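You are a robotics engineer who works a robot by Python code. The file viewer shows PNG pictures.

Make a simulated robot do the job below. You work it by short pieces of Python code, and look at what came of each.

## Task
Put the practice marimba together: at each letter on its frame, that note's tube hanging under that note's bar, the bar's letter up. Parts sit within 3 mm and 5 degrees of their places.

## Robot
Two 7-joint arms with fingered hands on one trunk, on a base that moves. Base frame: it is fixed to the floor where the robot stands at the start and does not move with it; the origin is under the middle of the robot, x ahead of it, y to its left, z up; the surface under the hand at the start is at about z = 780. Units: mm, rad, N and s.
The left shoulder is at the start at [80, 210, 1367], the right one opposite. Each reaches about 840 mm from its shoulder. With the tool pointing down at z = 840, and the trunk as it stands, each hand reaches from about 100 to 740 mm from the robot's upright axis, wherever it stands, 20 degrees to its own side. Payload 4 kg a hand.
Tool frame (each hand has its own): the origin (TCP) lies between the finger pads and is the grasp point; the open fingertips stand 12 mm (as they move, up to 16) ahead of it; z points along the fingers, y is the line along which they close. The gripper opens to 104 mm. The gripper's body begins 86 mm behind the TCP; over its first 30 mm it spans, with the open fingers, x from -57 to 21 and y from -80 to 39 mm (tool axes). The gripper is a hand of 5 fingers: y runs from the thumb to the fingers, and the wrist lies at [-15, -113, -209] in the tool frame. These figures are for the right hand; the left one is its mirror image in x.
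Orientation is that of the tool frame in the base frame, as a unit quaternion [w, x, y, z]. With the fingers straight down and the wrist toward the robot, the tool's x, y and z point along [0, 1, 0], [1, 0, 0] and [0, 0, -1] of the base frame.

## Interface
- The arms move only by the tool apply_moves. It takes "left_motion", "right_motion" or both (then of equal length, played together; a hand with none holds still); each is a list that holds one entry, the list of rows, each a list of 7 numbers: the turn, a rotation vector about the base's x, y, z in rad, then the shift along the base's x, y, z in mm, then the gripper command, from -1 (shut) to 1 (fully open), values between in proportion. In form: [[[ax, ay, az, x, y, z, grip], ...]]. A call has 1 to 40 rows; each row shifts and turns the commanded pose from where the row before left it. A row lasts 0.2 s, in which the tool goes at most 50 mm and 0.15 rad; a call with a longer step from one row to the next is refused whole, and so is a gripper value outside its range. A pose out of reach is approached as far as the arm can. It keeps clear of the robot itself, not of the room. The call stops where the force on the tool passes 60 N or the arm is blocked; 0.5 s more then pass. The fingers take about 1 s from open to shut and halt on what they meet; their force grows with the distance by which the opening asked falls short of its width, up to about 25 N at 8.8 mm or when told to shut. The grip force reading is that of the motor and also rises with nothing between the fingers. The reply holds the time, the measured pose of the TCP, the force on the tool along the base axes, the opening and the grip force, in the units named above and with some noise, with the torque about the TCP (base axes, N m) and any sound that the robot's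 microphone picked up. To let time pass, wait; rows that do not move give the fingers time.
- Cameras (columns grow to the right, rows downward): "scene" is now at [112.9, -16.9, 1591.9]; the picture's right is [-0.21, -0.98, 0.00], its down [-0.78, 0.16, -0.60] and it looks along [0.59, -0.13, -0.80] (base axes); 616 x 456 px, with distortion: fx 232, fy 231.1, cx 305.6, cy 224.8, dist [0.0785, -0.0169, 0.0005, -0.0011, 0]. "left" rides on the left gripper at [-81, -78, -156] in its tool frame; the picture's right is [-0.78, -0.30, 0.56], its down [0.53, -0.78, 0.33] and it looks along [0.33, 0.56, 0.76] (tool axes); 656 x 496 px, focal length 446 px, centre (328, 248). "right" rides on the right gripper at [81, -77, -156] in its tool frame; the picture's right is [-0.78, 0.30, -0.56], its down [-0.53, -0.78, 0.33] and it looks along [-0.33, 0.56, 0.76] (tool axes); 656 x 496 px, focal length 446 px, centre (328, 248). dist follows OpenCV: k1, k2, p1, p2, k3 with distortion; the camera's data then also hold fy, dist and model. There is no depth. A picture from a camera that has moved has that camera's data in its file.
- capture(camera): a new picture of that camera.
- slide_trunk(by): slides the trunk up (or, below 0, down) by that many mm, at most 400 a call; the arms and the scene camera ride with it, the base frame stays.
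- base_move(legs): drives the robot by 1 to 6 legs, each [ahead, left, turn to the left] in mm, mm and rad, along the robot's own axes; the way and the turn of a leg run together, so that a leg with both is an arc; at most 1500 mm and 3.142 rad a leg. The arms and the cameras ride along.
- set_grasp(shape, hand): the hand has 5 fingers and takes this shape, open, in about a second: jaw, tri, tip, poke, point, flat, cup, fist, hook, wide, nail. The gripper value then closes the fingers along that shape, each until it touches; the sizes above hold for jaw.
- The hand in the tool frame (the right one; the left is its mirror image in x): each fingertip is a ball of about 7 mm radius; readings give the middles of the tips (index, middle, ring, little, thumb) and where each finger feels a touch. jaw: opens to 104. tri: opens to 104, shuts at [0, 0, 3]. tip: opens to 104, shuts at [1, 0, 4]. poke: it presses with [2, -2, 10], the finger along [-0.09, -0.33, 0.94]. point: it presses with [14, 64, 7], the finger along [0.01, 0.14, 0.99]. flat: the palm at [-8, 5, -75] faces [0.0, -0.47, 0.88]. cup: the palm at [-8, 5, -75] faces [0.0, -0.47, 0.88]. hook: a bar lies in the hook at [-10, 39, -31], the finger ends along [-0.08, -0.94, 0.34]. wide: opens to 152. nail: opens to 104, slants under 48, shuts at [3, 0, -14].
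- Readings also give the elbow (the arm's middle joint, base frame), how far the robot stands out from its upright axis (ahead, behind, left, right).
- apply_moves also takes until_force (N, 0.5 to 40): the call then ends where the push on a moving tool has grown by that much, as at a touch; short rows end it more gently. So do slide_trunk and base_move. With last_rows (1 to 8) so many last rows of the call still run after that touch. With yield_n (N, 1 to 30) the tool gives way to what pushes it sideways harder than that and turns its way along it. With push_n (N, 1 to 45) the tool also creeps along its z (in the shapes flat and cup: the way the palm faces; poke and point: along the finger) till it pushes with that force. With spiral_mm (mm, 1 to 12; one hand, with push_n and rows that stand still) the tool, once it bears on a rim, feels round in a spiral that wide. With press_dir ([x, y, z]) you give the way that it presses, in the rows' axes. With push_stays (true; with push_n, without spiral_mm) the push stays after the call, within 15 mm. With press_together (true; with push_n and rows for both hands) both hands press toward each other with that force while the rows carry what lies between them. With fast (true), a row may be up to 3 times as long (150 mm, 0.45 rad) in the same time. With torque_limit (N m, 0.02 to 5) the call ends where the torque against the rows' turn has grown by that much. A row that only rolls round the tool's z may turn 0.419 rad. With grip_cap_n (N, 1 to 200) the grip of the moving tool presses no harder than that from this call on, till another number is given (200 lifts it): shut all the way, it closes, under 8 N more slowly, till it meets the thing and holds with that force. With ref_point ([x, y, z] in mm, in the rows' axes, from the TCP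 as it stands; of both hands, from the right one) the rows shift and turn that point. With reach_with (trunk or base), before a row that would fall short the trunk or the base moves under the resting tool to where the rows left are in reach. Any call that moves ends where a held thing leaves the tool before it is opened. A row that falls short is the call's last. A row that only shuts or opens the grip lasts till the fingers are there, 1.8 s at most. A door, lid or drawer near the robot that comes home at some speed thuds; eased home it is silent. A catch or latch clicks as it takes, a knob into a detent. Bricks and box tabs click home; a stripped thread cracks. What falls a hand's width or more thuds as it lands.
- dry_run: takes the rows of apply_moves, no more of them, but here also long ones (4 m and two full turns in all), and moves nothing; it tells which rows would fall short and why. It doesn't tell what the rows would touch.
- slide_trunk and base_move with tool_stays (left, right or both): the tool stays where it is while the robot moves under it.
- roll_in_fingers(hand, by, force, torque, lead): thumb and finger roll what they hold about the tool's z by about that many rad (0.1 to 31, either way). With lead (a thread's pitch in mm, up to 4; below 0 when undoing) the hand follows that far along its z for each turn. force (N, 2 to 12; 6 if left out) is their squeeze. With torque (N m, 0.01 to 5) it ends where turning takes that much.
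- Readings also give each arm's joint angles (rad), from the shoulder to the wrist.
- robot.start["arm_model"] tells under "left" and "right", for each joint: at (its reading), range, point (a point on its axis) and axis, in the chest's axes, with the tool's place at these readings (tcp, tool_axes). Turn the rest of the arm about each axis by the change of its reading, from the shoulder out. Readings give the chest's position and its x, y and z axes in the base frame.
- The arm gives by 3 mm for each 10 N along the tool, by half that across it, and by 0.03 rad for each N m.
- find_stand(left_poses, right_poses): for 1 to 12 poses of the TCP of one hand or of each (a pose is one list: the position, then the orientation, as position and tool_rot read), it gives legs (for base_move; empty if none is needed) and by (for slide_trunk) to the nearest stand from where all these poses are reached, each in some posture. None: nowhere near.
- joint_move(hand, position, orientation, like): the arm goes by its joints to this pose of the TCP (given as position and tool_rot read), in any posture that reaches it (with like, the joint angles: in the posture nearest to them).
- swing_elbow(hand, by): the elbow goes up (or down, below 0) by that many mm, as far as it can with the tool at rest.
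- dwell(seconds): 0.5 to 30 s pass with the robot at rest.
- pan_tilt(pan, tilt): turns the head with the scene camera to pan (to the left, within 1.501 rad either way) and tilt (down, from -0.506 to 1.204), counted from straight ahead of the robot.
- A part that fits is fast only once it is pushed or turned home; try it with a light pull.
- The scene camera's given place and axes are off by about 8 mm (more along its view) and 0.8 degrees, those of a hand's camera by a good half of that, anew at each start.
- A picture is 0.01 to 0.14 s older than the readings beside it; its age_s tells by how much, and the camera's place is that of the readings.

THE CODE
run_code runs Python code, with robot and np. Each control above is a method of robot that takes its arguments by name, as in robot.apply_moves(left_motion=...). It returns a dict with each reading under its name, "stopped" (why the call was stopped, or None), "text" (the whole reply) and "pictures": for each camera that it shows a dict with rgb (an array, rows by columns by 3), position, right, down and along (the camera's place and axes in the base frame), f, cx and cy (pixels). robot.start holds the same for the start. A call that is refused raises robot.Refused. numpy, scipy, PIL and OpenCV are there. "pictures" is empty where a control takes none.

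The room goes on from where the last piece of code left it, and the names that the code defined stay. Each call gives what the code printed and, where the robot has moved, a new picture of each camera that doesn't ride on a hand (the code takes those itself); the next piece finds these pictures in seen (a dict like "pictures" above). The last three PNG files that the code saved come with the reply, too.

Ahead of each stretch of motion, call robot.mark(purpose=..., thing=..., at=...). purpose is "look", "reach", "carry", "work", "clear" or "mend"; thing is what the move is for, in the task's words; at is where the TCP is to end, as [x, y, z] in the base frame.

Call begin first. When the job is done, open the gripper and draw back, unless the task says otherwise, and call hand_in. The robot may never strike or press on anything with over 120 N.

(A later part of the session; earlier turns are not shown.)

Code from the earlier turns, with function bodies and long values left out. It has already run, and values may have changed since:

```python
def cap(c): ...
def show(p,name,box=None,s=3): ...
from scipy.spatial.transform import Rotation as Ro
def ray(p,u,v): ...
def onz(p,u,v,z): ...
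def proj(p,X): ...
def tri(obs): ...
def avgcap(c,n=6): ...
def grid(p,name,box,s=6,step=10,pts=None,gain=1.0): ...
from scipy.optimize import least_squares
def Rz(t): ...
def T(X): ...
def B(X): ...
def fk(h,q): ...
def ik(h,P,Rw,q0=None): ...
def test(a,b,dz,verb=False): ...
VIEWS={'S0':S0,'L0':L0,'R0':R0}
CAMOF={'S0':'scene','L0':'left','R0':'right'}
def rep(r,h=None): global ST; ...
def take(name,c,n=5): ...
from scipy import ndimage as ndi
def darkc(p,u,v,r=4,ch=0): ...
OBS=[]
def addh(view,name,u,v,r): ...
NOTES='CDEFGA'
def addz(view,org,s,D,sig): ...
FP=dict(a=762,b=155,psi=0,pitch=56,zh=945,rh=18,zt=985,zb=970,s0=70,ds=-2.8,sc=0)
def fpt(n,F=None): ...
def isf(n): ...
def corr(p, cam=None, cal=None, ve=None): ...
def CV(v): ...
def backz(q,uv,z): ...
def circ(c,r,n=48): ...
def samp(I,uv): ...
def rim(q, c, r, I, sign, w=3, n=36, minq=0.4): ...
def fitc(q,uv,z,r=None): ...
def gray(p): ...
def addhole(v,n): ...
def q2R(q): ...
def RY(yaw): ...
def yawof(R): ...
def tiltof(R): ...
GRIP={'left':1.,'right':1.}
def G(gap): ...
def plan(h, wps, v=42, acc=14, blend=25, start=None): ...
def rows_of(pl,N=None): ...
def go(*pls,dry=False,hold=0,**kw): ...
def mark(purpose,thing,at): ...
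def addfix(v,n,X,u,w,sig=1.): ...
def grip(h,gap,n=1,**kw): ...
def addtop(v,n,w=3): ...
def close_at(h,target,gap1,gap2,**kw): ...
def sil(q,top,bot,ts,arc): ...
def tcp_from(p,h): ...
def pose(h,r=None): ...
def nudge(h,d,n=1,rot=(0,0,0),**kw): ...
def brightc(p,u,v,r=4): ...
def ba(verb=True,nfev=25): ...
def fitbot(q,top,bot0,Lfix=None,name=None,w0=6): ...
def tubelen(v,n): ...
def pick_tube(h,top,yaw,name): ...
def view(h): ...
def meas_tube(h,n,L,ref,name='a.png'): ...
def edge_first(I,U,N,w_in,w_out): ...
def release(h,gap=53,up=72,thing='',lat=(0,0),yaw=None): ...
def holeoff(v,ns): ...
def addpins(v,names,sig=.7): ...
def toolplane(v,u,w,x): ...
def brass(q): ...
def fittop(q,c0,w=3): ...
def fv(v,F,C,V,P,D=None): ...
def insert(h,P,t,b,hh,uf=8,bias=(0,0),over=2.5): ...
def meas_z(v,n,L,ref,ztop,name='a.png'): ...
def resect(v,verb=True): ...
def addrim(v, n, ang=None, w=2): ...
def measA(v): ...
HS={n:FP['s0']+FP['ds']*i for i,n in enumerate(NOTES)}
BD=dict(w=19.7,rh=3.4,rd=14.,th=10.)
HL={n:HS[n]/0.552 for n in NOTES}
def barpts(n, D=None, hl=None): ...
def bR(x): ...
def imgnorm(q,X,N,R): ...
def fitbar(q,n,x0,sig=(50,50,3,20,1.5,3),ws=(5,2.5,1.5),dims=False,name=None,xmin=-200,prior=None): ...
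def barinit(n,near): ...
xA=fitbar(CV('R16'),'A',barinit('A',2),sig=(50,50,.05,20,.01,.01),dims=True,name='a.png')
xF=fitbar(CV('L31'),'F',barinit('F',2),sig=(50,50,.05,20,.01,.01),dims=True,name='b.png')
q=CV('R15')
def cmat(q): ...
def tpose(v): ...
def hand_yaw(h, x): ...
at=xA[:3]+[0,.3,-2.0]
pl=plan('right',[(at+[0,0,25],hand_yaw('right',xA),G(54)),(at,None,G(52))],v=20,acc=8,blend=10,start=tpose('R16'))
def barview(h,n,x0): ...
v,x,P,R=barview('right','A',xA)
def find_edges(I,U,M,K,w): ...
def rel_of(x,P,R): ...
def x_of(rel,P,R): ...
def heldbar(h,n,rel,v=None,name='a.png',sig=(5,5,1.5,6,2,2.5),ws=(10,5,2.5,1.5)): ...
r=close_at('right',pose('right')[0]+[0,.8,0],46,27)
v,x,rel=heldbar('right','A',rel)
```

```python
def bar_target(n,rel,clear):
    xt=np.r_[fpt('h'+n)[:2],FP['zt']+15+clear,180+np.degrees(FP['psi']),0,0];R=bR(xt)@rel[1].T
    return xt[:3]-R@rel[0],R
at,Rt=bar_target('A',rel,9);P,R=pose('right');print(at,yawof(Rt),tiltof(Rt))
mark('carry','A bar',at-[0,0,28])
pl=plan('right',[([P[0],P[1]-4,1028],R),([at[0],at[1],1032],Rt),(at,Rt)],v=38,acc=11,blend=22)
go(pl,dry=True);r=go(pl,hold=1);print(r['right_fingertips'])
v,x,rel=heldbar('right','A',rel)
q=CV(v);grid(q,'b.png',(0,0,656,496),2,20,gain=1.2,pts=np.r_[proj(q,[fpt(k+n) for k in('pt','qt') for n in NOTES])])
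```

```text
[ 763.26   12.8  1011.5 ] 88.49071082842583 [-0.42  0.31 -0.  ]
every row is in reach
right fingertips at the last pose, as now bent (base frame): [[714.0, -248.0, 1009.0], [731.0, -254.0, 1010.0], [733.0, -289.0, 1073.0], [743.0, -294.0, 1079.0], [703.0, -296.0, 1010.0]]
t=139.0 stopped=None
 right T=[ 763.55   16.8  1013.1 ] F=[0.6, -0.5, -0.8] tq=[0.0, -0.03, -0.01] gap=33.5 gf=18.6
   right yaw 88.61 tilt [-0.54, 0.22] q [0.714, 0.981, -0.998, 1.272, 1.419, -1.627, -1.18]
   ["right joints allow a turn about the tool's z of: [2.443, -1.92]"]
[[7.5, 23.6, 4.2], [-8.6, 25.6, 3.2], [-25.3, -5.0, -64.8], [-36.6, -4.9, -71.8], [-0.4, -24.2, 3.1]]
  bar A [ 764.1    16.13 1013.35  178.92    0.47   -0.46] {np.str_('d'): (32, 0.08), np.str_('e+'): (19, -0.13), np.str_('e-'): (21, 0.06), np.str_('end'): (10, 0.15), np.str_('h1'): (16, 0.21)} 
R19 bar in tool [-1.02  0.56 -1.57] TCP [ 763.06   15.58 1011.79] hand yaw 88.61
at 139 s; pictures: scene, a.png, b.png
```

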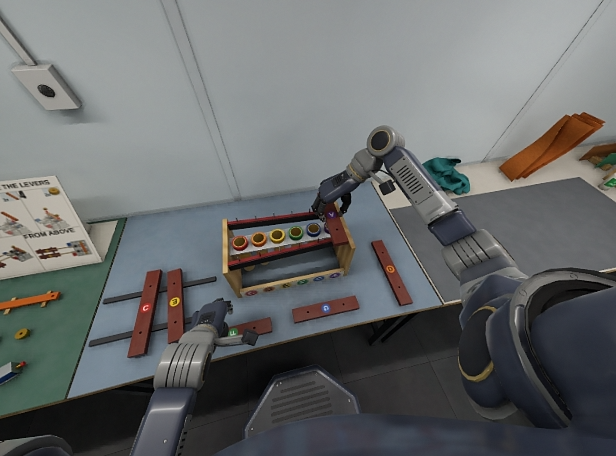

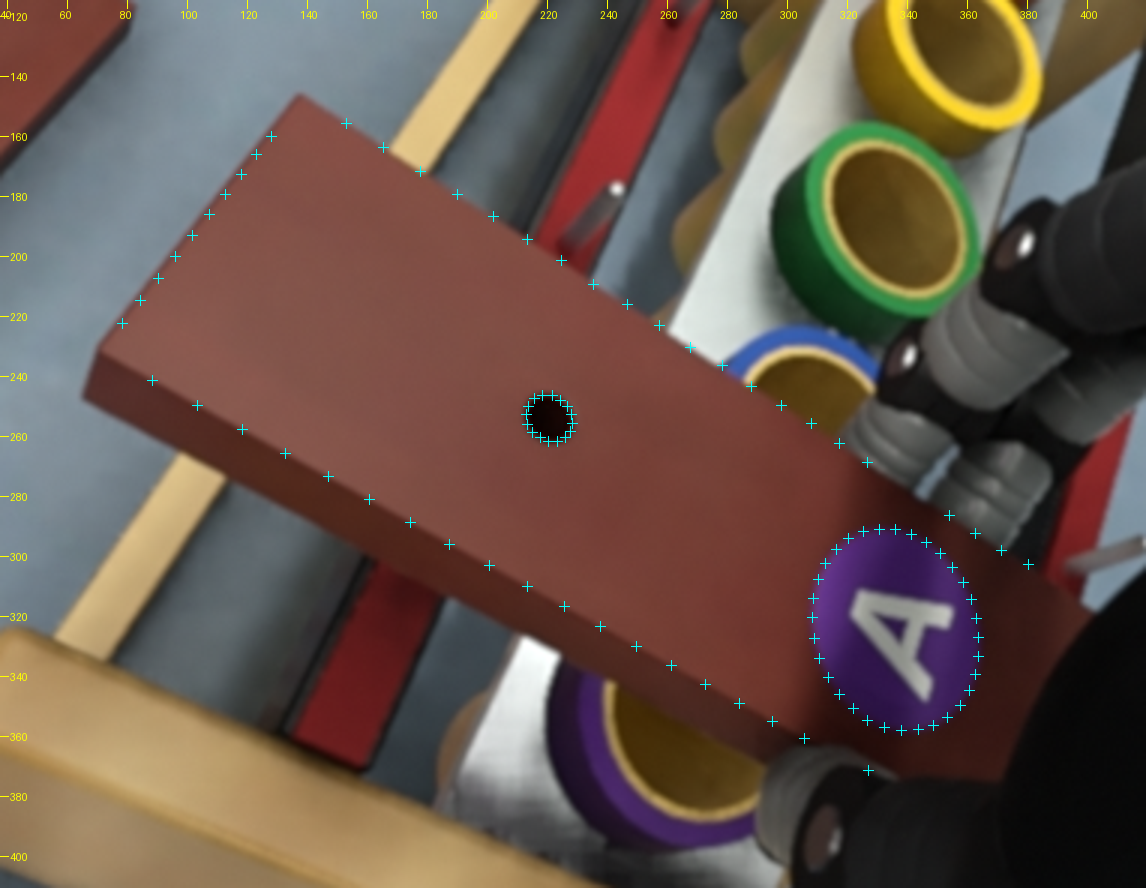

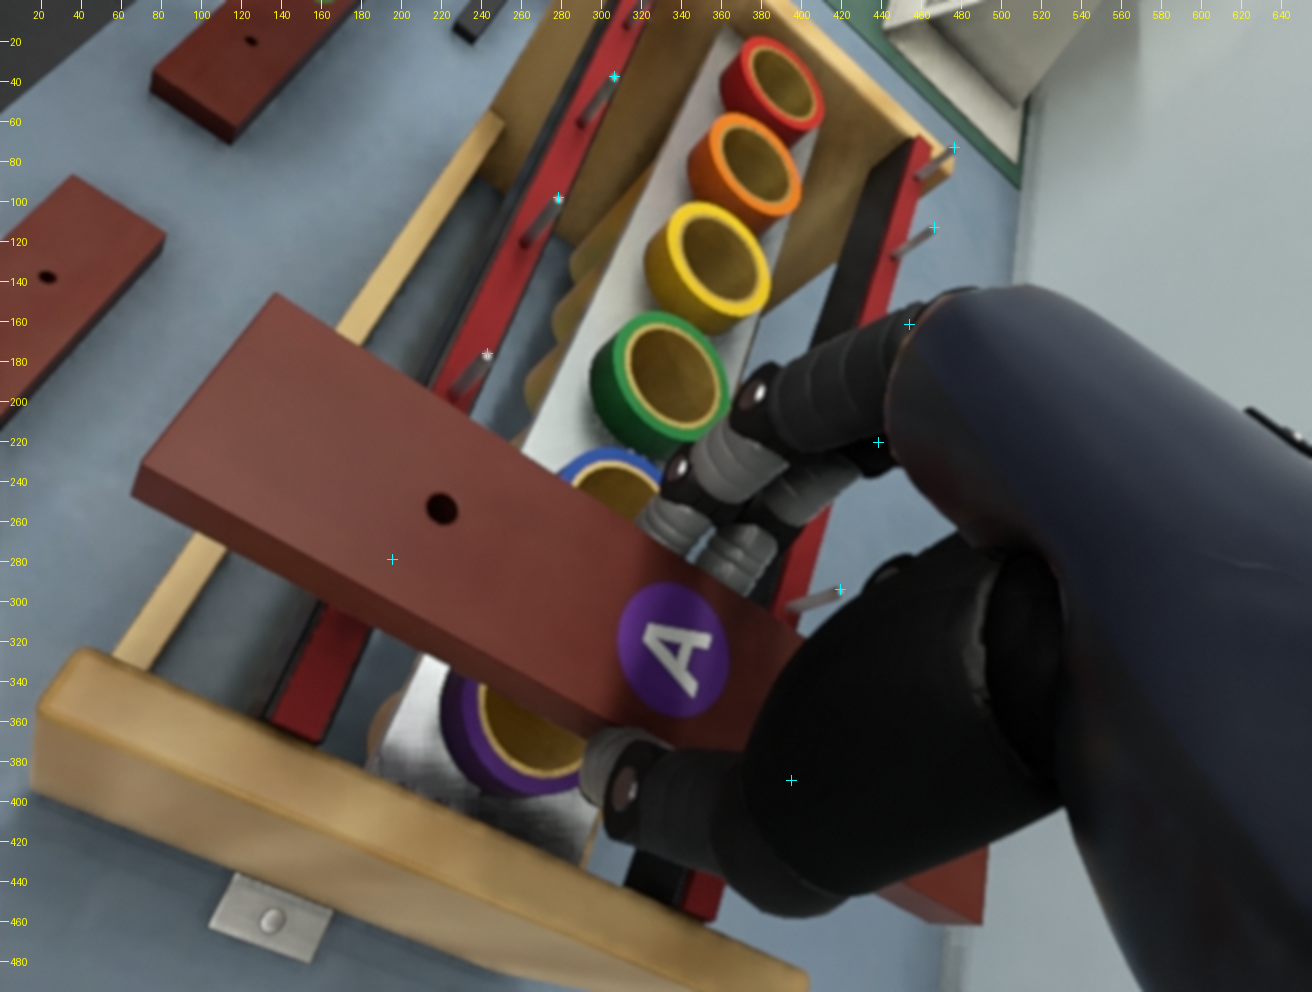

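```python
def barpts(n,D=None,hl=None):
    D=D or BD;hl=hl or HL[n];s=HS[n];X=[];N=[];K=[]
    for sy,k in((1,'e+'),(-1,'e-')):
        for x in np.arange(-hl+4,hl-3,4.): X.append([x,sy*D['w'],0]);N.append([0,sy,0]);K.append(k)
    for y in np.arange(-16,16.1,3.2):
        X.append([hl,y,0]);N.append([1,0,0]);K.append('end');X.append([-hl,y,0]);N.append([-1,0,0]);K.append('end2')
    for cx,r,k,m in((s,D['rh'],'h1',16),(-s,D['rh'],'h2',12),(0,D['rd'],'d',32)):
        for a in np.linspace(0,2*np.pi,m,endpoint=False): X.append([cx+r*np.cos(a),r*np.sin(a),0]);N.append([np.cos(a),np.sin(a),0]);K.append(k)
    return np.array(X),np.array(N),np.array(K)
def heldbar(h,n,rel,v=None,name='a.png',sig=(5,5,1.5,6,2,2.5),ws=(10,5,2.5,1.5)):
    v=v or view(h);P,R=tpose(v);q=CV(v);x0=x_of(rel,P,R)
    x=fitbar(q,n,x0,sig=sig,ws=ws,xmin=-25);x=fitbar(q,n,x,sig=sig,ws=(2.5,1.5),name=name,prior=x0);rel=rel_of(x,P,R)
    print(v,'bar in tool',rel[0],'TCP',P,'hand yaw',round(yawof(R),2));return v,x,rel
def autopins(v,names,r=5,sig=.6):
    q=CV(v);out=[]
    for n in names:
        u=proj(q,fpt(n))[0];c=brightc(q,*u,r)
        if c is None: continue
        OBS[:]=[o for o in OBS if o[:2]!=(v,n)]
        if c[2]>120: OBS.append((v,n,c[0],c[1],sig));out.append((n,np.round(np.array(c[:2])-u,1).tolist(),round(c[2])))
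    print('  pins',out)
def frameview(v,tubes,pins,full=False):
    for it in range(2):
        for n in tubes: addrim(v,'t'+n+'2',w=2.5 if it==0 else 1.2)
        print();autopins(v,pins,5 if it==0 else 3.5);resect(v,it==1)
    if full: ba()
def holes_vs_pins(n,x):
    R=bR(x);o={}
    for k,s in(('pt',1),('qt',-1)): o[k]=x[:3]+R@[s*HS[n],0,-15]-fpt(k+n)
    print('near hole-pin',o['pt'],'far hole-pin',o['qt'],'yaw err %.2f pitch %.2f roll %.2f'%((x[3]-np.degrees(FP['psi']))%360-180,x[4],x[5]));return o
frameview(v,'CDEFGA',['ptE','ptF','ptG'],full=True)
v,x,rel=heldbar('right','A',rel,v,ws=(4,2));o=holes_vs_pins('A',x)
```

```text
rim tC2 [ 0.17 -0.11] 24;  rim tD2 [ 0.12 -0.88] 30;  rim tE2 [ 0.2  -0.62] 48;  rim tF2 [ 0.17 -0.45] 31;  rim tG2 [ 0.17 -1.02] 15;  rim tA2 [ 0.3  -0.64] 18;
  pins [('ptE', [-0.2, 0.9], 154), ('ptF', [-0.2, 1.0], 170), ('ptG', [-0.0, 1.3], 174)]
  rim tC2 [0.15 0.41] 25;  rim tD2 [-0.01  0.32] 32;  rim tE2 [0.07 0.04] 48;  rim tF2 [0.07 0.27] 31;  rim tG2 [ 0.01 -0.29] 15;  rim tA2 [0.06 0.22] 18;
  pins [('ptE', [0.1, 0.3], 154), ('ptF', [0.2, 0.2], 170), ('ptG', [0.4, 0.0], 174)]
resect R19 [ 0.05 -0.74  0.62 -0.32  0.16  0.42] n 114 []
cost 168.2 2692
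{'a': (764.59, 0.37), 'b': (152.9, 0.25), 'psi': (-0.0038, 0.0007), 'pitch': (55.96, 0.05), 'zh': (944.62, 0.7), 'rh': (18.8, 0.03), 'zt': (989.87, 0.69), 'zb': (970.41, 0.72), 's0': (69.78, 0.11), 'ds': (-3.07, 0.03), 'sc': (-0.0, 1.0), 'rt': (16.3, 0.03), 'drt': (-0.37, 0.05), 'drh': (-0.34, 0.07)}
scene [-1.32  7.84 -8.84  5.83  3.74 -1.6 ] [1.54 2.09 1.13 2.51 1.81 1.24]
left [-4.44  0.04 -3.84  0.24  4.53 -2.8 ] [0.43 0.4  0.66 1.01 0.99 0.79]
right [-2.57  3.37  7.58 -4.57 -0.57  1.95] [0.45 0.39 0.63 0.96 1.07 0.82]
[('L2', 'qtD', [-0.1, 1.8]), ('R0', 'ptE', [1.0, -1.2])]
  bar A [ 764.24   16.83 1012.98  178.87    0.44   -0.43] {np.str_('d'): (32, 0.03), np.str_('e+'): (23, -0.12), np.str_('e-'): (28, 0.06), np.str_('end'): (10, 0.16), np.str_('h1'): (16, 0.26)} 
  bar A [ 764.31   16.9  1012.65  179.04   -0.13   -0.5 ] {np.str_('d'): (32, -0.29), np.str_('e+'): (28, -0.09), np.str_('e-'): (32, 0.16), np.str_('end'): (10, 0.15), np.str_('end2'): (5, 0.2), np.str_('h1'): (15, 0.25)} 
R19 bar in tool [-1.23  0.84 -0.99] TCP [ 763.06   16.08 1011.67] hand yaw 88.58
near hole-pin [0.22 4.74 7.9 ] far hole-pin [0.21 3.33 7.66] yaw err -0.75 pitch -0.13 roll -0.50
at 139 s; pictures: a.png
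```

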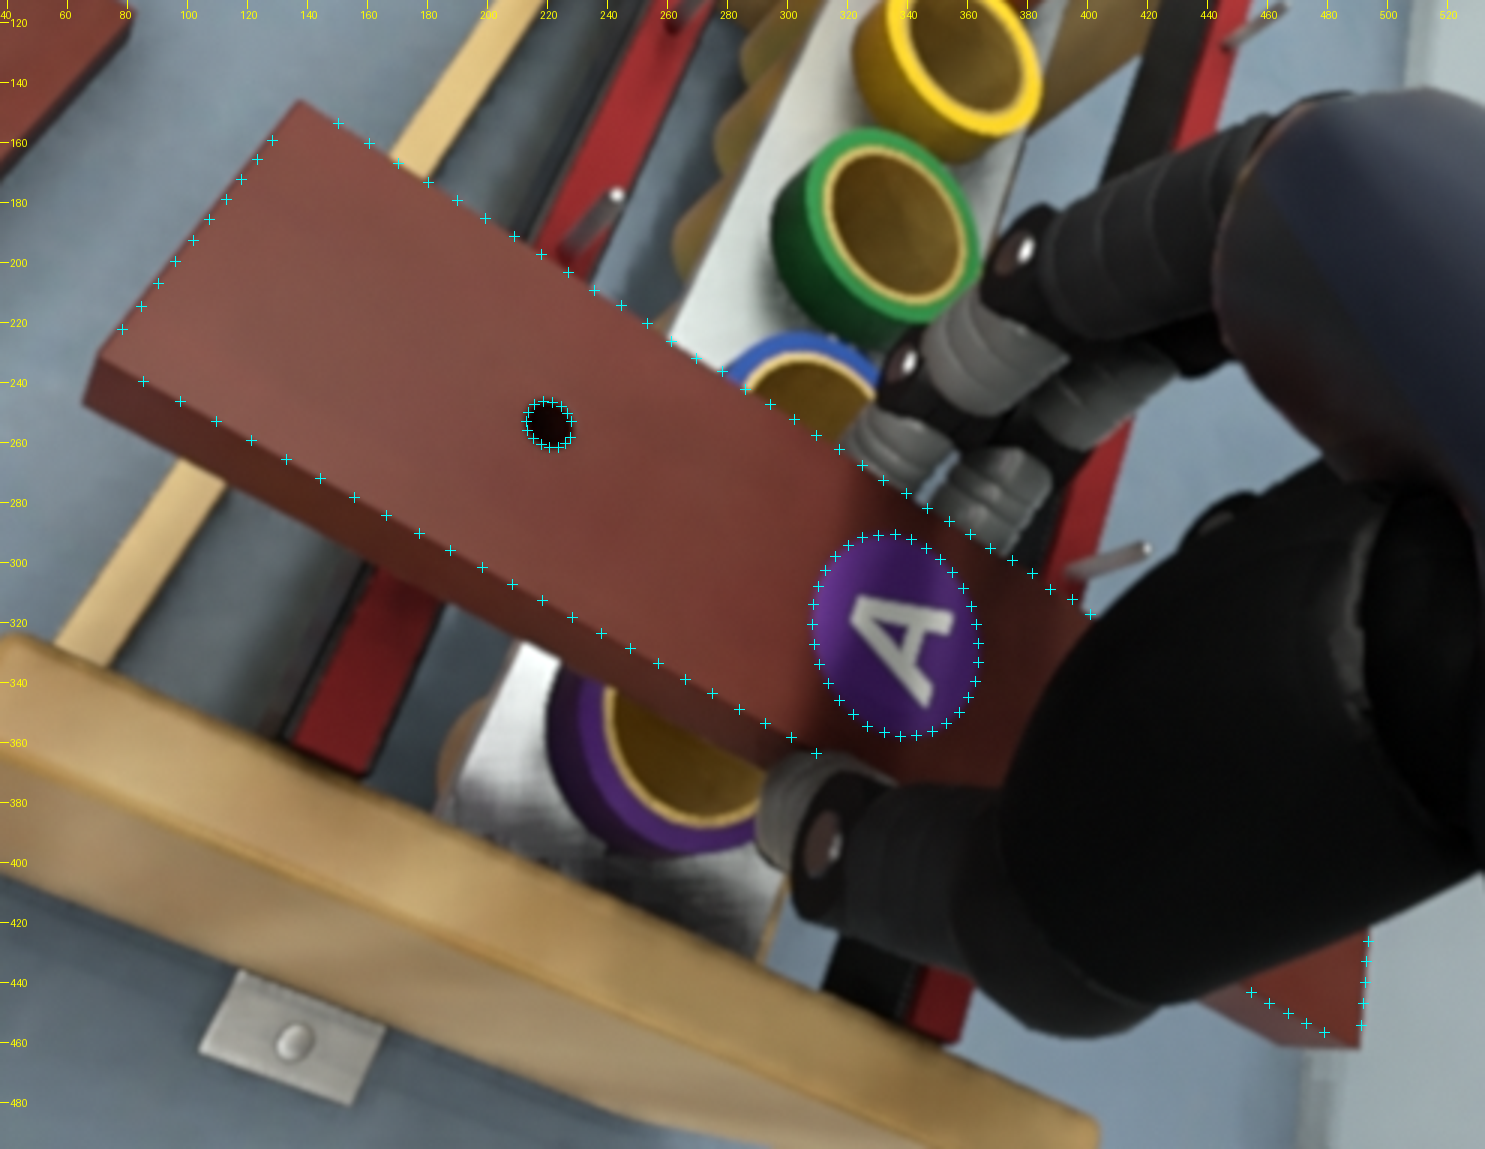

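```python
def bar_correct(h,n,x,v,clear,k=1.,rows=3):
    P,R=tpose(v);xt=np.r_[fpt('h'+n)[:2],FP['zt']+15+clear,180+np.degrees(FP['psi']),0,0]
    rv=Ro.from_matrix(bR(xt)@bR(x).T).as_rotvec()*[.6,.8,1];dR=Ro.from_rotvec(rv).as_matrix()
    cb=x[:3]+bR(x)@[0,0,-15];d=(xt[:3]-[0,0,15])-(P+dR@(cb-P));d[:2]*=k
    print('correct',d,np.degrees(rv));return d,rv
d,rv=bar_correct('right','A',x,v,3,k=.92)
r=nudge('right',d,3,rv)
v=view('right');frameview(v,'CDEFGA',['ptE','ptF','ptG','qtG'])
v,x,rel=heldbar('right','A',rel,v,ws=(4,2));o=holes_vs_pins('A',x)
```

```text
correct [-0.21 -3.66 -4.78] [-0.3  -0.1   0.75]
t=139.8 stopped=None
 right T=[ 763.31   13.14 1008.5 ] F=[1.1, -0.2, 0.1] tq=[0.01, -0.03, 0.03] gap=33.5 gf=18.0
  rim tC2 [0.35 0.51] 28;  rim tD2 [0.36 0.17] 34;  rim tE2 [ 0.15 -0.06] 48;  rim tF2 [ 0.13 -0.1 ] 33;  rim tG2 [ 0.11 -0.6 ] 17;  rim tA2 [ 0.   -0.39] 14;
  pins [('ptE', [0.2, 0.0], 153), ('ptF', [0.1, 0.2], 155), ('ptG', [0.3, 0.3], 182), ('qtG', [1.3, 0.0], 123)]
  rim tC2 [0.18 0.35] 25;  rim tD2 [0.21 0.18] 31;  rim tE2 [0.04 0.1 ] 48;  rim tF2 [0.08 0.21] 30;  rim tG2 [ 0.15 -0.2 ] 16;  rim tA2 [0.02 0.19] 14;
  pins [('ptE', [0.2, 0.1], 153), ('ptF', [0.2, 0.1], 155), ('ptG', [0.7, -0.1], 182), ('qtG', [1.1, -0.6], 123)]
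resect R20 [ 0.16 -0.3   0.75  0.15 -0.42 -0.67] n 112 []
  bar A [ 764.2    13.13 1009.04  179.41    0.39   -0.47] {np.str_('d'): (32, 0.01), np.str_('e+'): (22, -0.11), np.str_('e-'): (29, -0.02), np.str_('end'): (10, 0.13), np.str_('h1'): (16, 0.17)} 
  bar A [ 764.28   13.19 1008.71  179.57   -0.17   -0.54] {np.str_('d'): (32, -0.15), np.str_('e+'): (27, -0.06), np.str_('e-'): (32, 0.11), np.str_('end'): (10, 0.15), np.str_('end2'): (5, 0.16), np.str_('h1'): (16, 0.23)} 
R20 bar in tool [-1.23  0.86 -0.98] TCP [ 763.03   12.34 1007.74] hand yaw 89.1
near hole-pin [0.17 0.54 4.  ] far hole-pin [0.18 0.14 3.68] yaw err -0.21 pitch -0.17 roll -0.54
at 140 s; pictures: scene, a.png
```

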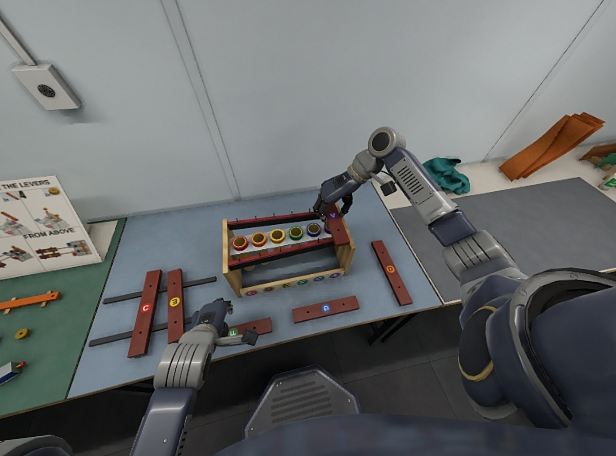

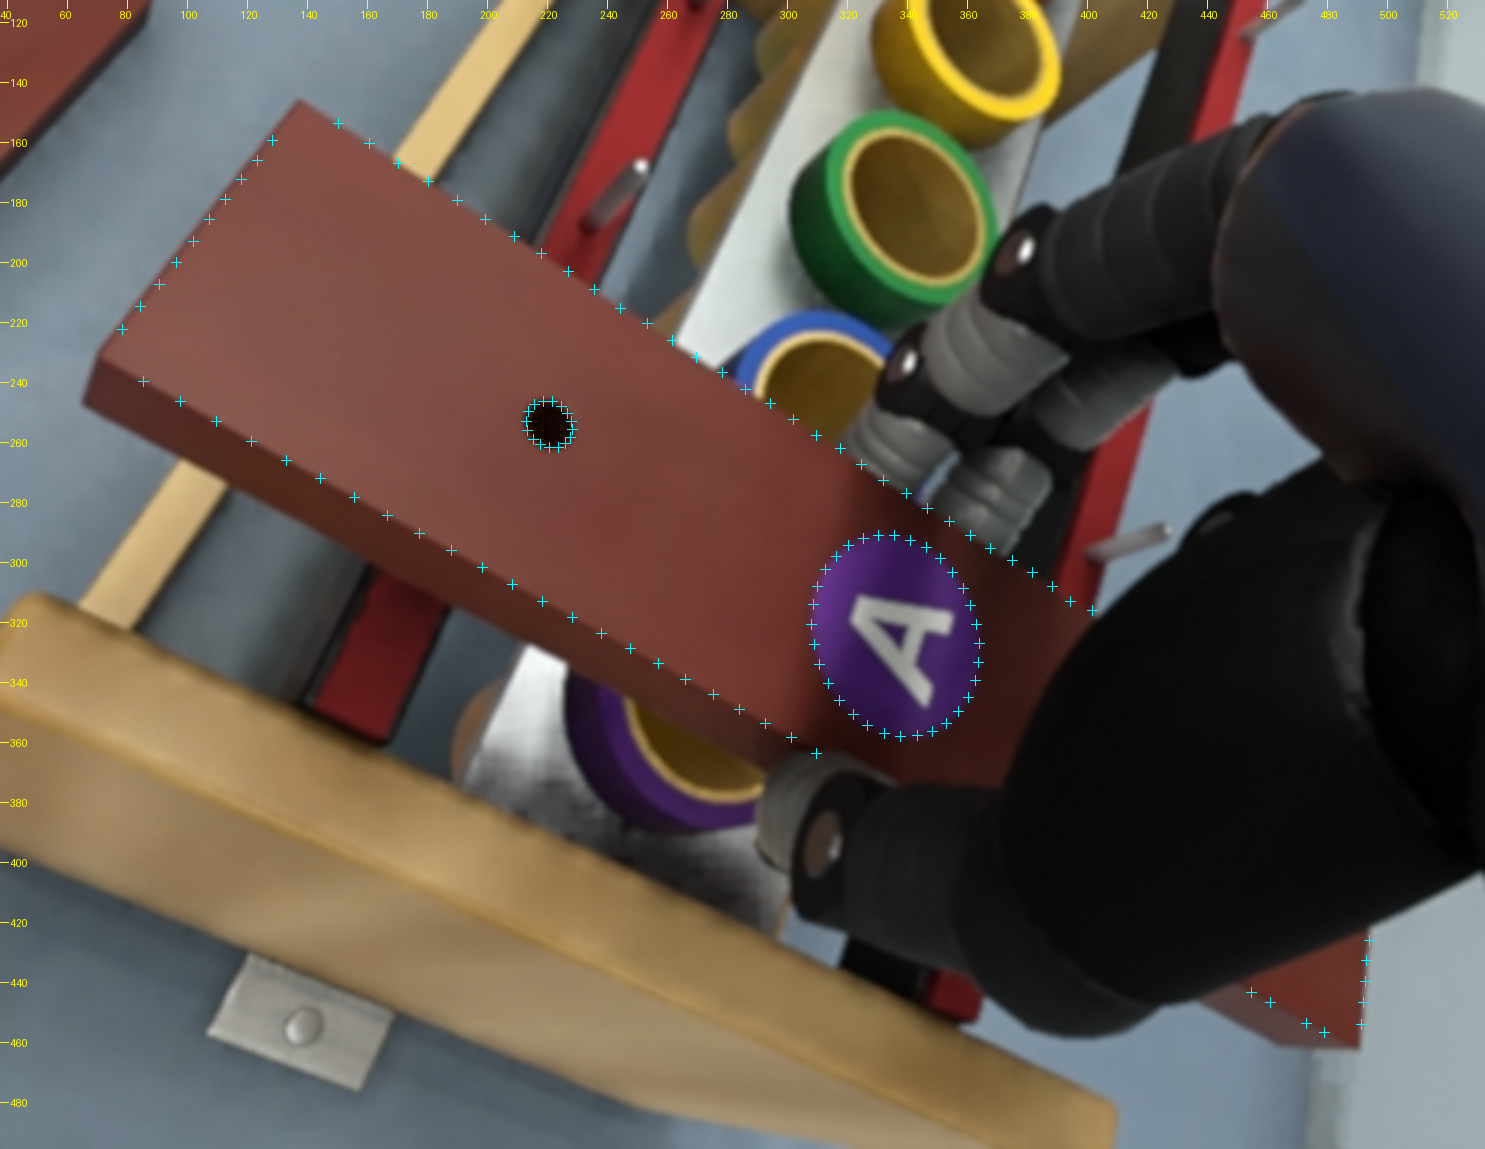

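```python
d,rv=bar_correct('right','A',x,v,-7.5,k=.8)
r=nudge('right',d,4,rv*[0,0,1],until_force=4)
v=view('right');frameview(v,'CDEFG',['ptE','ptF','ptG'])
v,x,rel=heldbar('right','A',rel,v,ws=(6,4,2));o=holes_vs_pins('A',x)
```

```text
correct [ -0.16  -0.21 -11.34] [-0.33 -0.13  0.21]
t=141.0 stopped=None
 right T=[762.72  12.47 999.  ] F=[1.9, 0.1, 0.4] tq=[-0.01, -0.03, -0.01] gap=33.5 gf=18.8
  rim tC2 [1.21 1.82] 23;  rim tD2 [1.14 1.87] 42;  rim tE2 [1.15 1.47] 48;  rim tF2 [1.04 1.06] 31;  rim tG2 [0.97 0.63] 24;
  pins [('ptE', [2.2, -1.0], 147), ('ptF', [2.2, -0.7], 164), ('ptG', [2.3, -0.6], 184)]
  rim tC2 [0.23 0.71] 28;  rim tD2 [0.22 0.52] 36;  rim tE2 [0.14 0.14] 47;  rim tF2 [0.16 0.11] 27;  rim tG2 [ 0.17 -0.03] 23;
  pins [('ptE', [0.5, -0.3], 147), ('ptF', [0.4, -0.1], 164), ('ptG', [0.5, -0.1], 184)]
resect R21 [-0.7   0.04  0.94  0.04 -1.04 -0.75] n 105 [('R21', 'tE2', 'edge rms', 0.5)]
  bar A [763.81  13.09 997.68 180.21   0.19  -0.71] {np.str_('d'): (32, 0.01), np.str_('e+'): (22, -0.09), np.str_('e-'): (26, 0.04), np.str_('end'): (9, 0.16), np.str_('h1'): (14, 0.24)} 
  bar A [763.79  13.   997.68 180.01   0.44  -0.97] {np.str_('d'): (31, 0.02), np.str_('e+'): (27, -0.13), np.str_('e-'): (29, 0.07), np.str_('end'): (9, 0.08), np.str_('h1'): (14, 0.14)} 
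R21 bar in tool [-1.36  0.75 -1.46] TCP [762.42  12.26 996.24] hand yaw 89.45
near hole-pin [-0.17  0.05 -7.61] far hole-pin [-0.16  0.47 -6.77] yaw err 0.22 pitch 0.44 roll -0.97
at 141 s; pictures: scene, a.png
```

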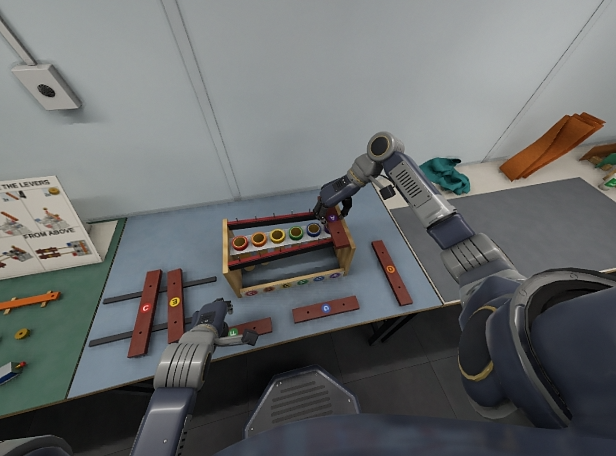

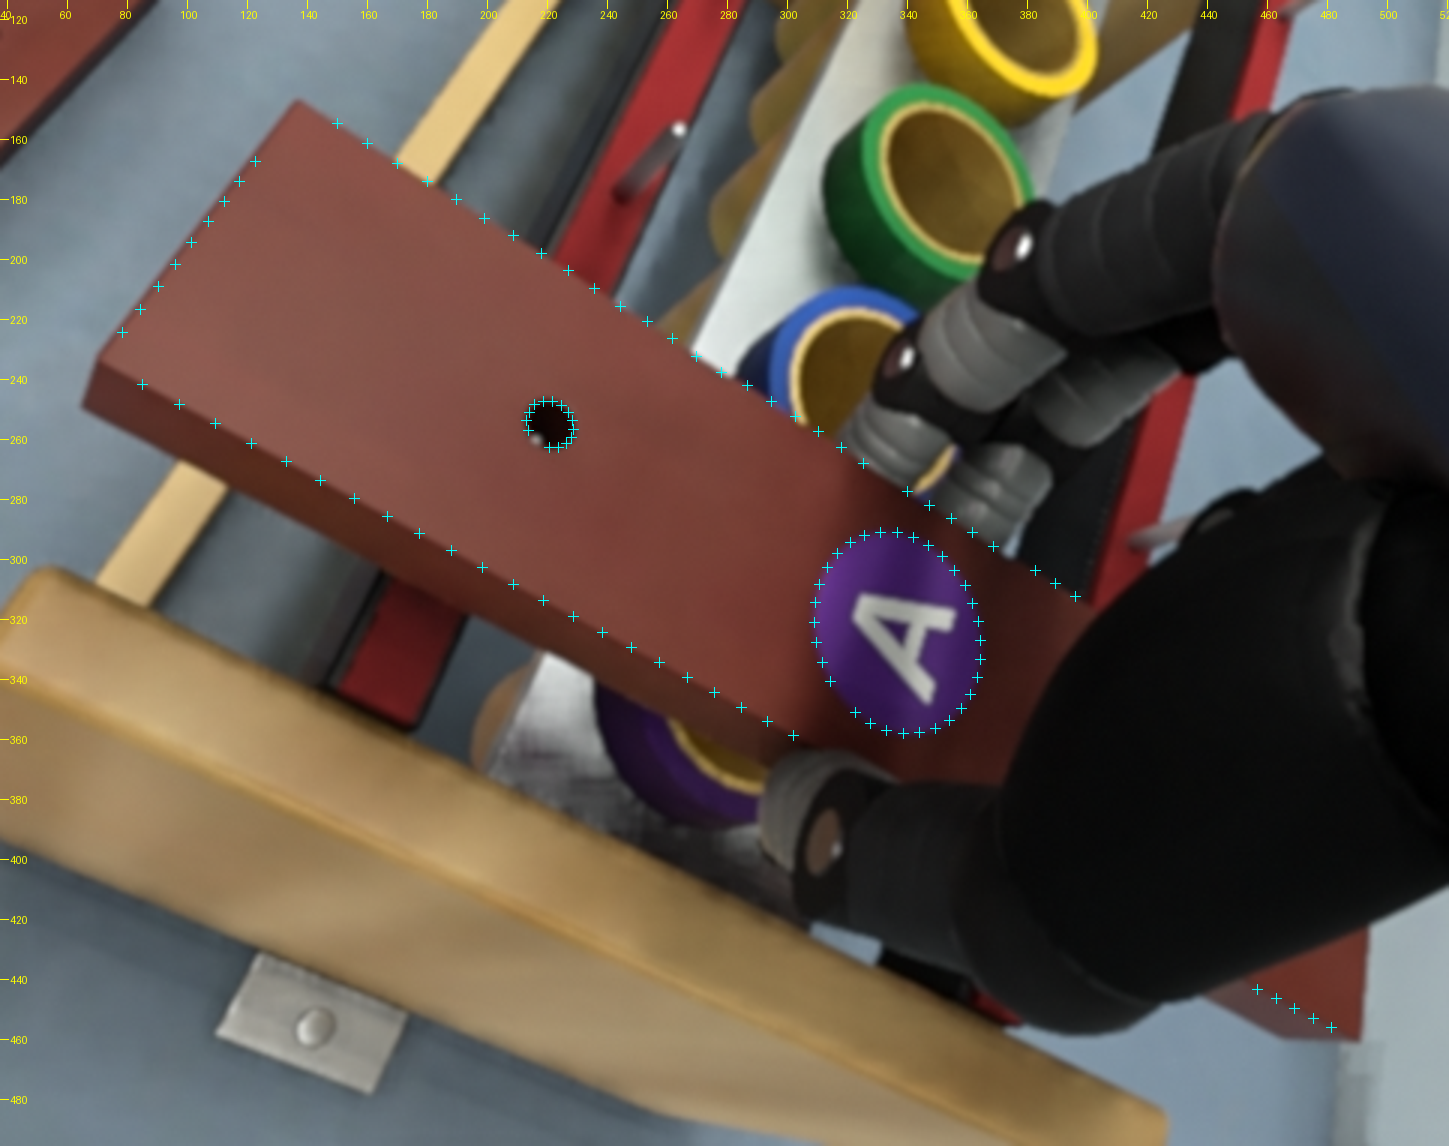

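```python
r=nudge('right',[.4,0,-14],4,until_force=6)
v=view('right');frameview(v,'DEFG',['ptE','ptF','ptG'])
v,x,rel=heldbar('right','A',rel,v,ws=(6,4,2));o=holes_vs_pins('A',x);print('underside - felt',x[2]-15-FP['zb'])
```

```text
t=142.1 stopped=None
 right T=[763.53  11.83 984.1 ] F=[2.4, 0.6, -0.1] tq=[0.04, -0.03, -0.08] gap=33.8 gf=18.6
  rim tD2 [1.16 1.89] 42;  rim tE2 [1.26 1.72] 43;  rim tF2 [1.38 1.58] 31;  rim tG2 [1.45 1.33] 21;
  pins [('ptF', [3.0, -0.5], 151), ('ptG', [3.7, -0.8], 175)]
  rim tD2 [0.18 0.49] 34;  rim tE2 [0.14 0.21] 48;  rim tF2 [0.24 0.12] 25;  rim tG2 [0.25 0.03] 20;
  pins [('ptF', [0.3, 0.0], 151), ('ptG', [0.5, -0.1], 175)]
resect R22 [-1.28  0.21  0.1  -0.35 -0.44  0.35] n 84 []
  bar A [763.83  12.74 984.24 179.87   0.33  -0.76] {np.str_('d'): (32, -0.06), np.str_('e+'): (23, -0.1), np.str_('e-'): (26, 0.11), np.str_('end'): (9, 0.12), np.str_('h1'): (13, -0.38)} 
  bar A [763.88  12.78 984.08 179.97   0.04  -0.74] {np.str_('d'): (32, -0.19), np.str_('e+'): (24, -0.09), np.str_('e-'): (29, 0.1), np.str_('end'): (9, 0.13), np.str_('end2'): (4, 0.1), np.str_('h1'): (12, -0.46)} 
R22 bar in tool [-1.41  0.94 -1.33] TCP [762.46  11.84 982.77] hand yaw 89.35
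near hole-pin [ -0.19  -0.2  -20.82] far hole-pin [ -0.17   0.16 -20.76] yaw err 0.19 pitch 0.04 roll -0.74
underside - felt -1.3323908045076678
at 142 s; pictures: scene, a.png
```

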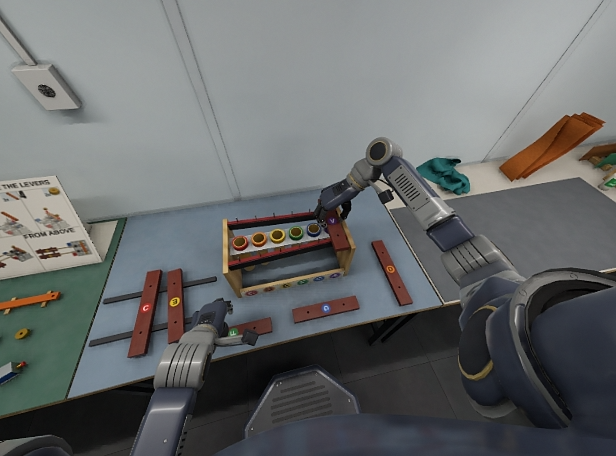

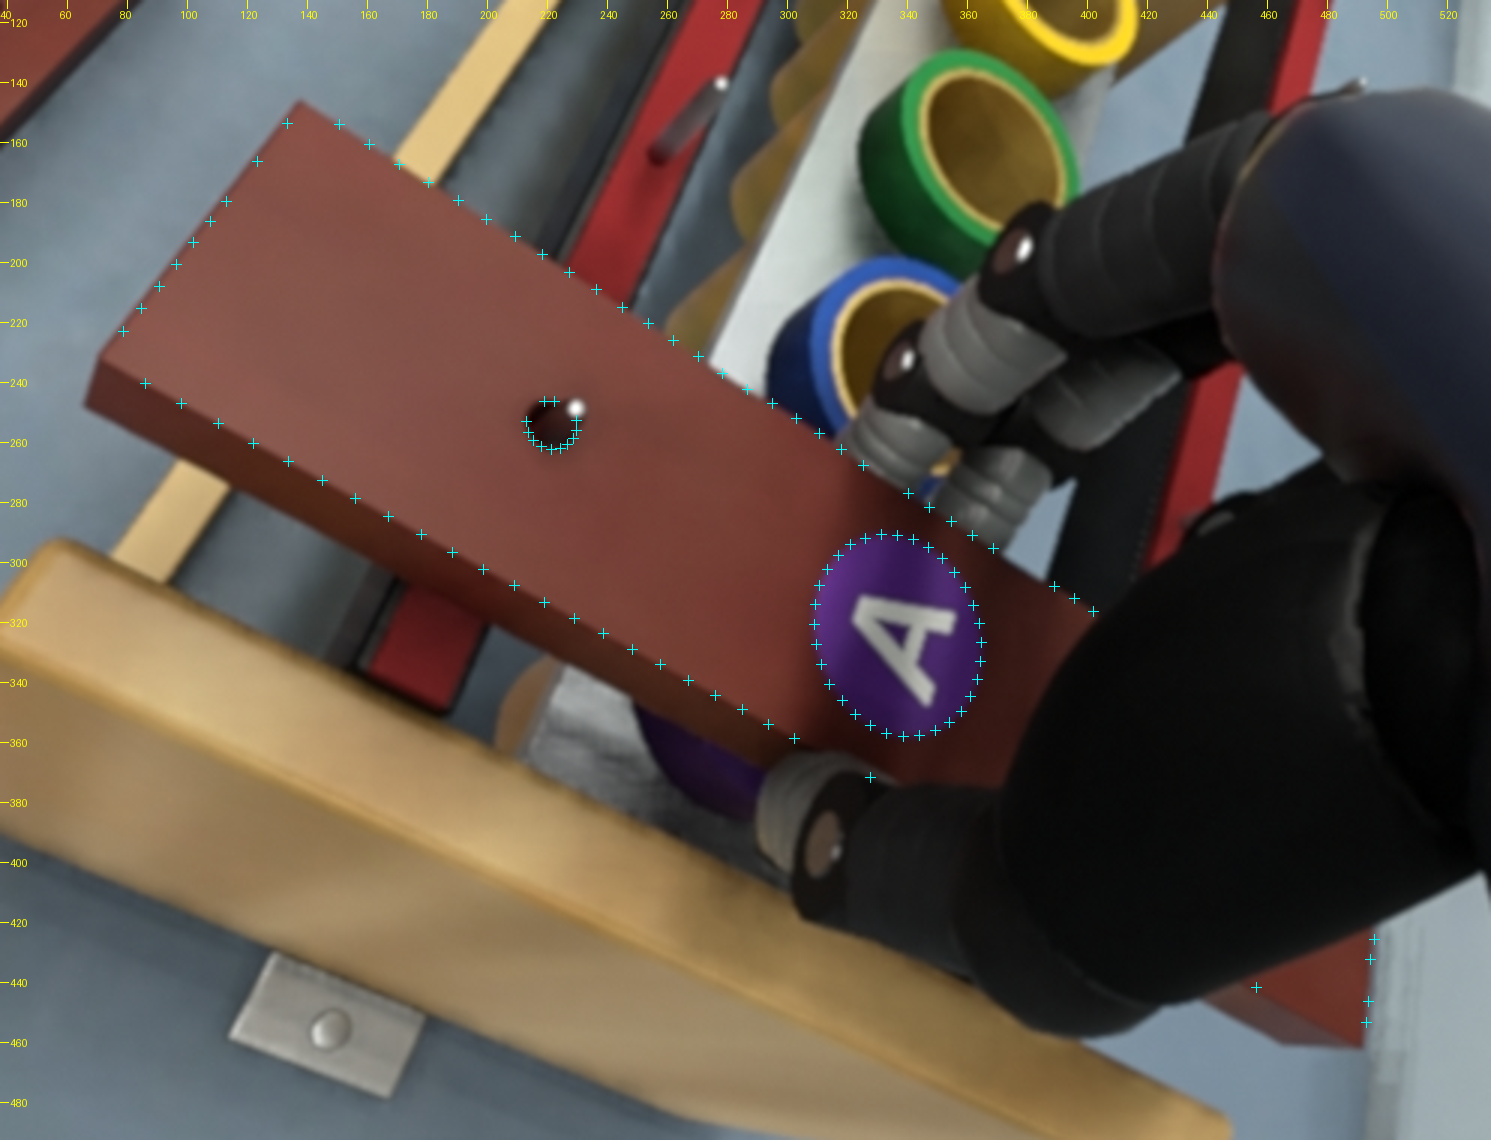

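```python
r=release('right',gap=50,thing='A bar',up=55)
vR=view('right');q=CV(vR);grid(q,'b.png',(0,0,656,496),2,20,gain=1.2,pts=proj(q,[fpt(k+n) for k in('pt','qt') for n in NOTES]))
xG=barinit('G',1);yw=hand_yaw('right',xG);print(xG,yw)
mark('reach','G bar',xG[:3]+[0,0,-2])
pl=plan('right',[([600,60,1025],25,G(58)),(xG[:3]+[0,0,45],yw,G(58))],v=42,acc=13,blend=35)
go(pl,dry=True);r=go(pl)
v,xG,P,R=barview('right','G',xG)
```

```text
t=144.5 stopped=None
 right T=[ 763.74    9.97 1038.5 ] F=[0.7, 0.3, 0.4] tq=[-0.04, 0.0, -0.04] gap=50.7 gf=0.1
[573.28  71.71 795.06  89.63   0.     0.  ] -0.3729974875456037
every row is in reach
right fingertips at the last pose, as now bent (base frame): [[591.0, -154.0, 839.0], [584.0, -170.0, 839.0], [541.0, -170.0, 899.0], [536.0, -180.0, 905.0], [527.0, -137.0, 840.0]]
t=148.2 stopped=None
 right T=[573.46  69.41 844.7 ] F=[0.1, 0.1, -0.8] tq=[0.0, 0.02, 0.0] gap=57.0 gf=0.1
   right yaw -0.68 tilt [0.32, 0.11] q [1.433, 0.735, -2.56, 2.002, -0.26, -1.168, 1.375]
   ["right joints allow a turn about the tool's z of: [2.618, -1.222]"]
  bar G [572.86  71.2  794.18  89.48   0.38   0.02] {np.str_('d'): (32, -0.1), np.str_('e+'): (30, -0.07), np.str_('e-'): (32, 0.1), np.str_('end'): (11, 0.05), np.str_('h1'): (15, 0.18)} 
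R24 bar in tool [ 1.44  0.33 48.04] yaw diff 0.16 TCP [572.61  69.5  842.2 ]
at 148 s; pictures: scene, b.png, a.png
```

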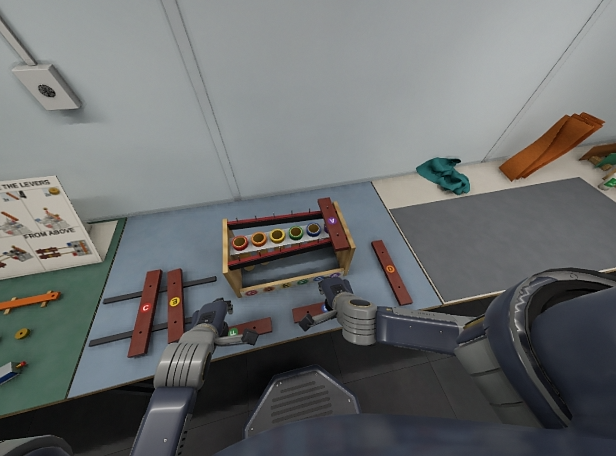

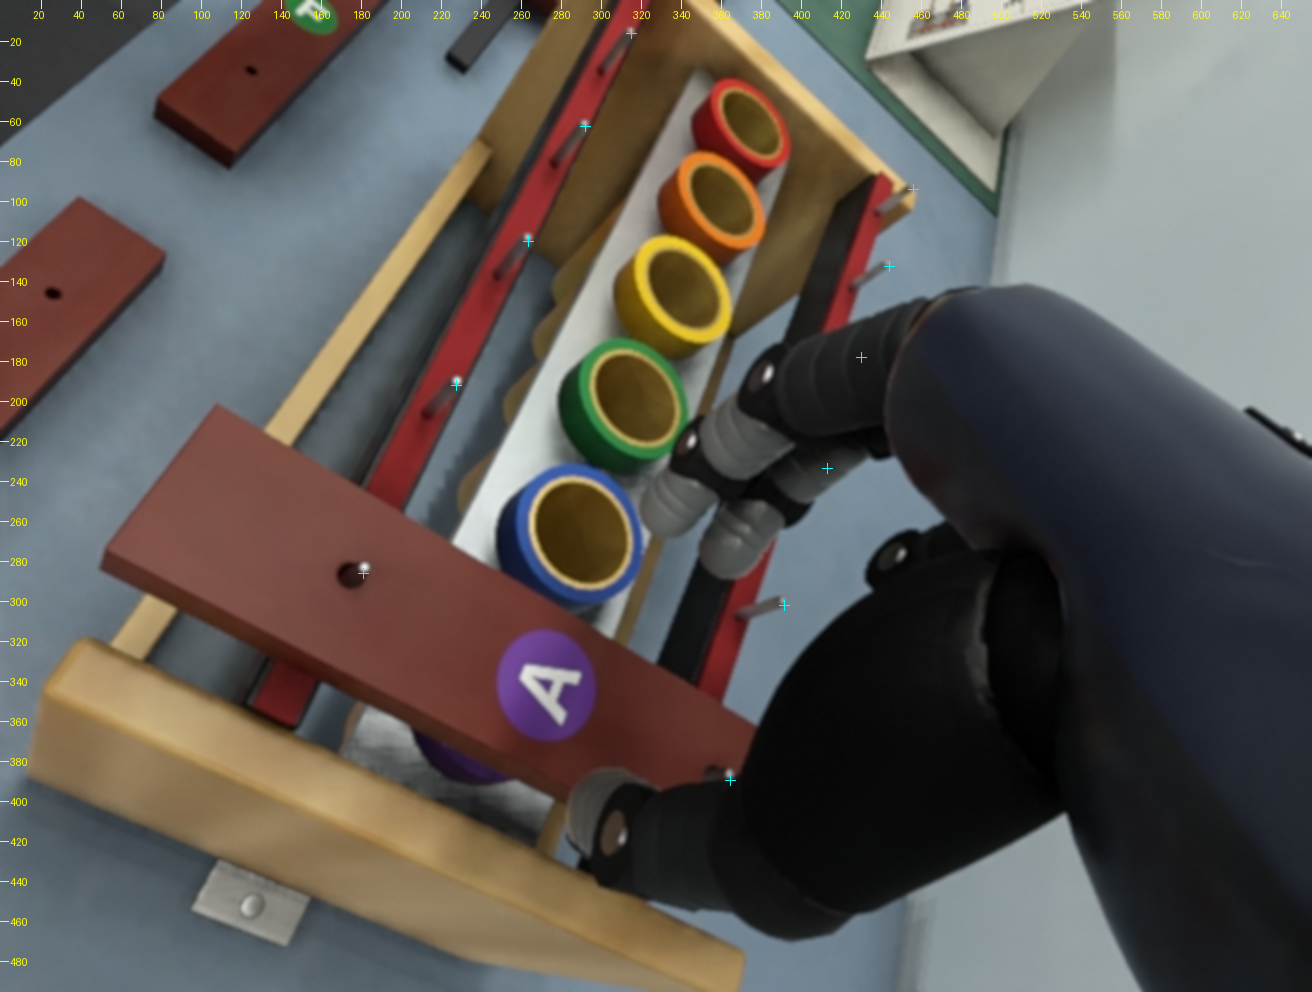

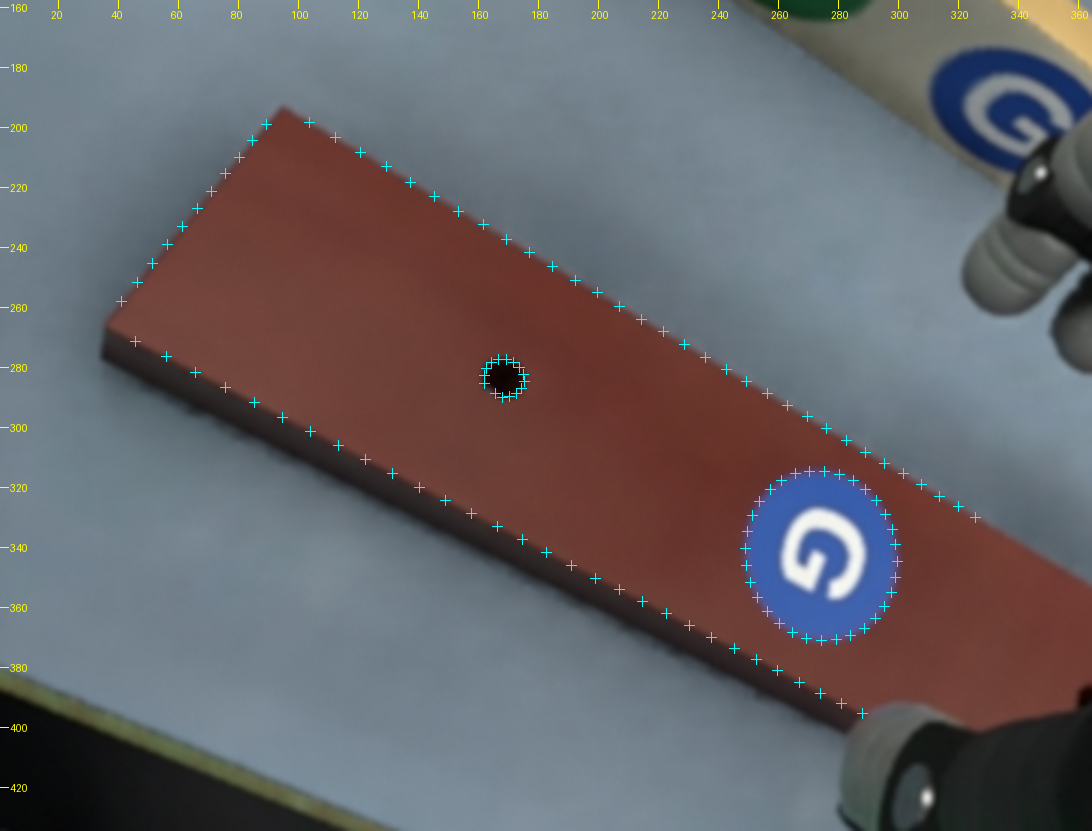

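```python
def pick_bar(h,n,x,P,R,depth=2.2):
    yw=hand_yaw(h,x);Rt=RY(yw);at=x[:3]-[0,0,depth];mark('reach',n+' bar',at)
    pl=plan(h,[(at+[0,0,18],Rt,G(53)),(at,None,G(50))],v=20,acc=8,blend=8,start=(P,R))
    rows=rows_of(pl)+[[0,0,0,0,0,0,G(46)],[0,0,0,0,0,0,G(27)]]
    r=robot.apply_moves(**{h+'_motion':[rows]});GRIP[h]=G(27);rep(r,h);print(r[h+'_fingertips'],r.get(h+'_touch'))
    return heldbar(h,n,rel_of(x,at,Rt))
xG[4:]=0;xG[2]=(xG[2]+795.06)/2
v,x,rel=pick_bar('right','G',xG,P,R)
at,Rt=bar_target('G',rel,9);P,R=pose('right');print(at,yawof(Rt),tiltof(Rt))
pl=plan('right',[([P[0],P[1],P[2]+70],R),([625,P[1],1025],55),([at[0],at[1],1032],Rt),(at,Rt)],v=38,acc=11,blend=22)
go(pl,dry=True)
```

```text
t=149.5 stopped=None
 right T=[573.74  72.44 802.6 ] F=[0.2, 0.3, -0.3] tq=[-0.01, 0.01, -0.02] gap=50.8 gf=0.1
[[9.5, 32.7, 3.9], [-8.9, 31.6, 4.5], [-25.3, -6.7, -55.5], [-36.2, -7.6, -62.5], [0.3, -33.5, 2.5]] None
  bar G [573.17  70.74 794.24  89.55   0.54  -0.34] {np.str_('d'): (32, -0.09), np.str_('e+'): (29, -0.11), np.str_('e-'): (32, 0.12), np.str_('end'): (11, 0.04), np.str_('h1'): (16, 0.11)} 
  bar G [573.12  70.74 794.22  89.5    0.52  -0.32] {np.str_('d'): (32, -0.1), np.str_('e+'): (34, -0.1), np.str_('e-'): (35, 0.11), np.str_('end'): (11, 0.04), np.str_('h1'): (16, 0.11)} 
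R25 bar in tool [-0.71 -0.8   7.68] TCP [573.95  71.46 801.9 ] hand yaw -0.67
[ 763.62   69.83 1021.55] 89.61205480903627 [-0.46  0.39 -0.  ]
right hand would fall short: row 10 (row 10: the arm would meet the robot's body; short by 22.0 mm and 0.122 rad; another posture of the arm reaches the last pose; with reach_with the robot looks for a place from which the rows are in reach)
right fingertips at the last pose, as now bent (base frame): [[739.0, -187.0, 1020.0], [755.0, -195.0, 1020.0], [755.0, -237.0, 1080.0], [765.0, -242.0, 1085.0], [722.0, -251.0, 1021.0]]
at 149 s; pictures: scene, a.png
```

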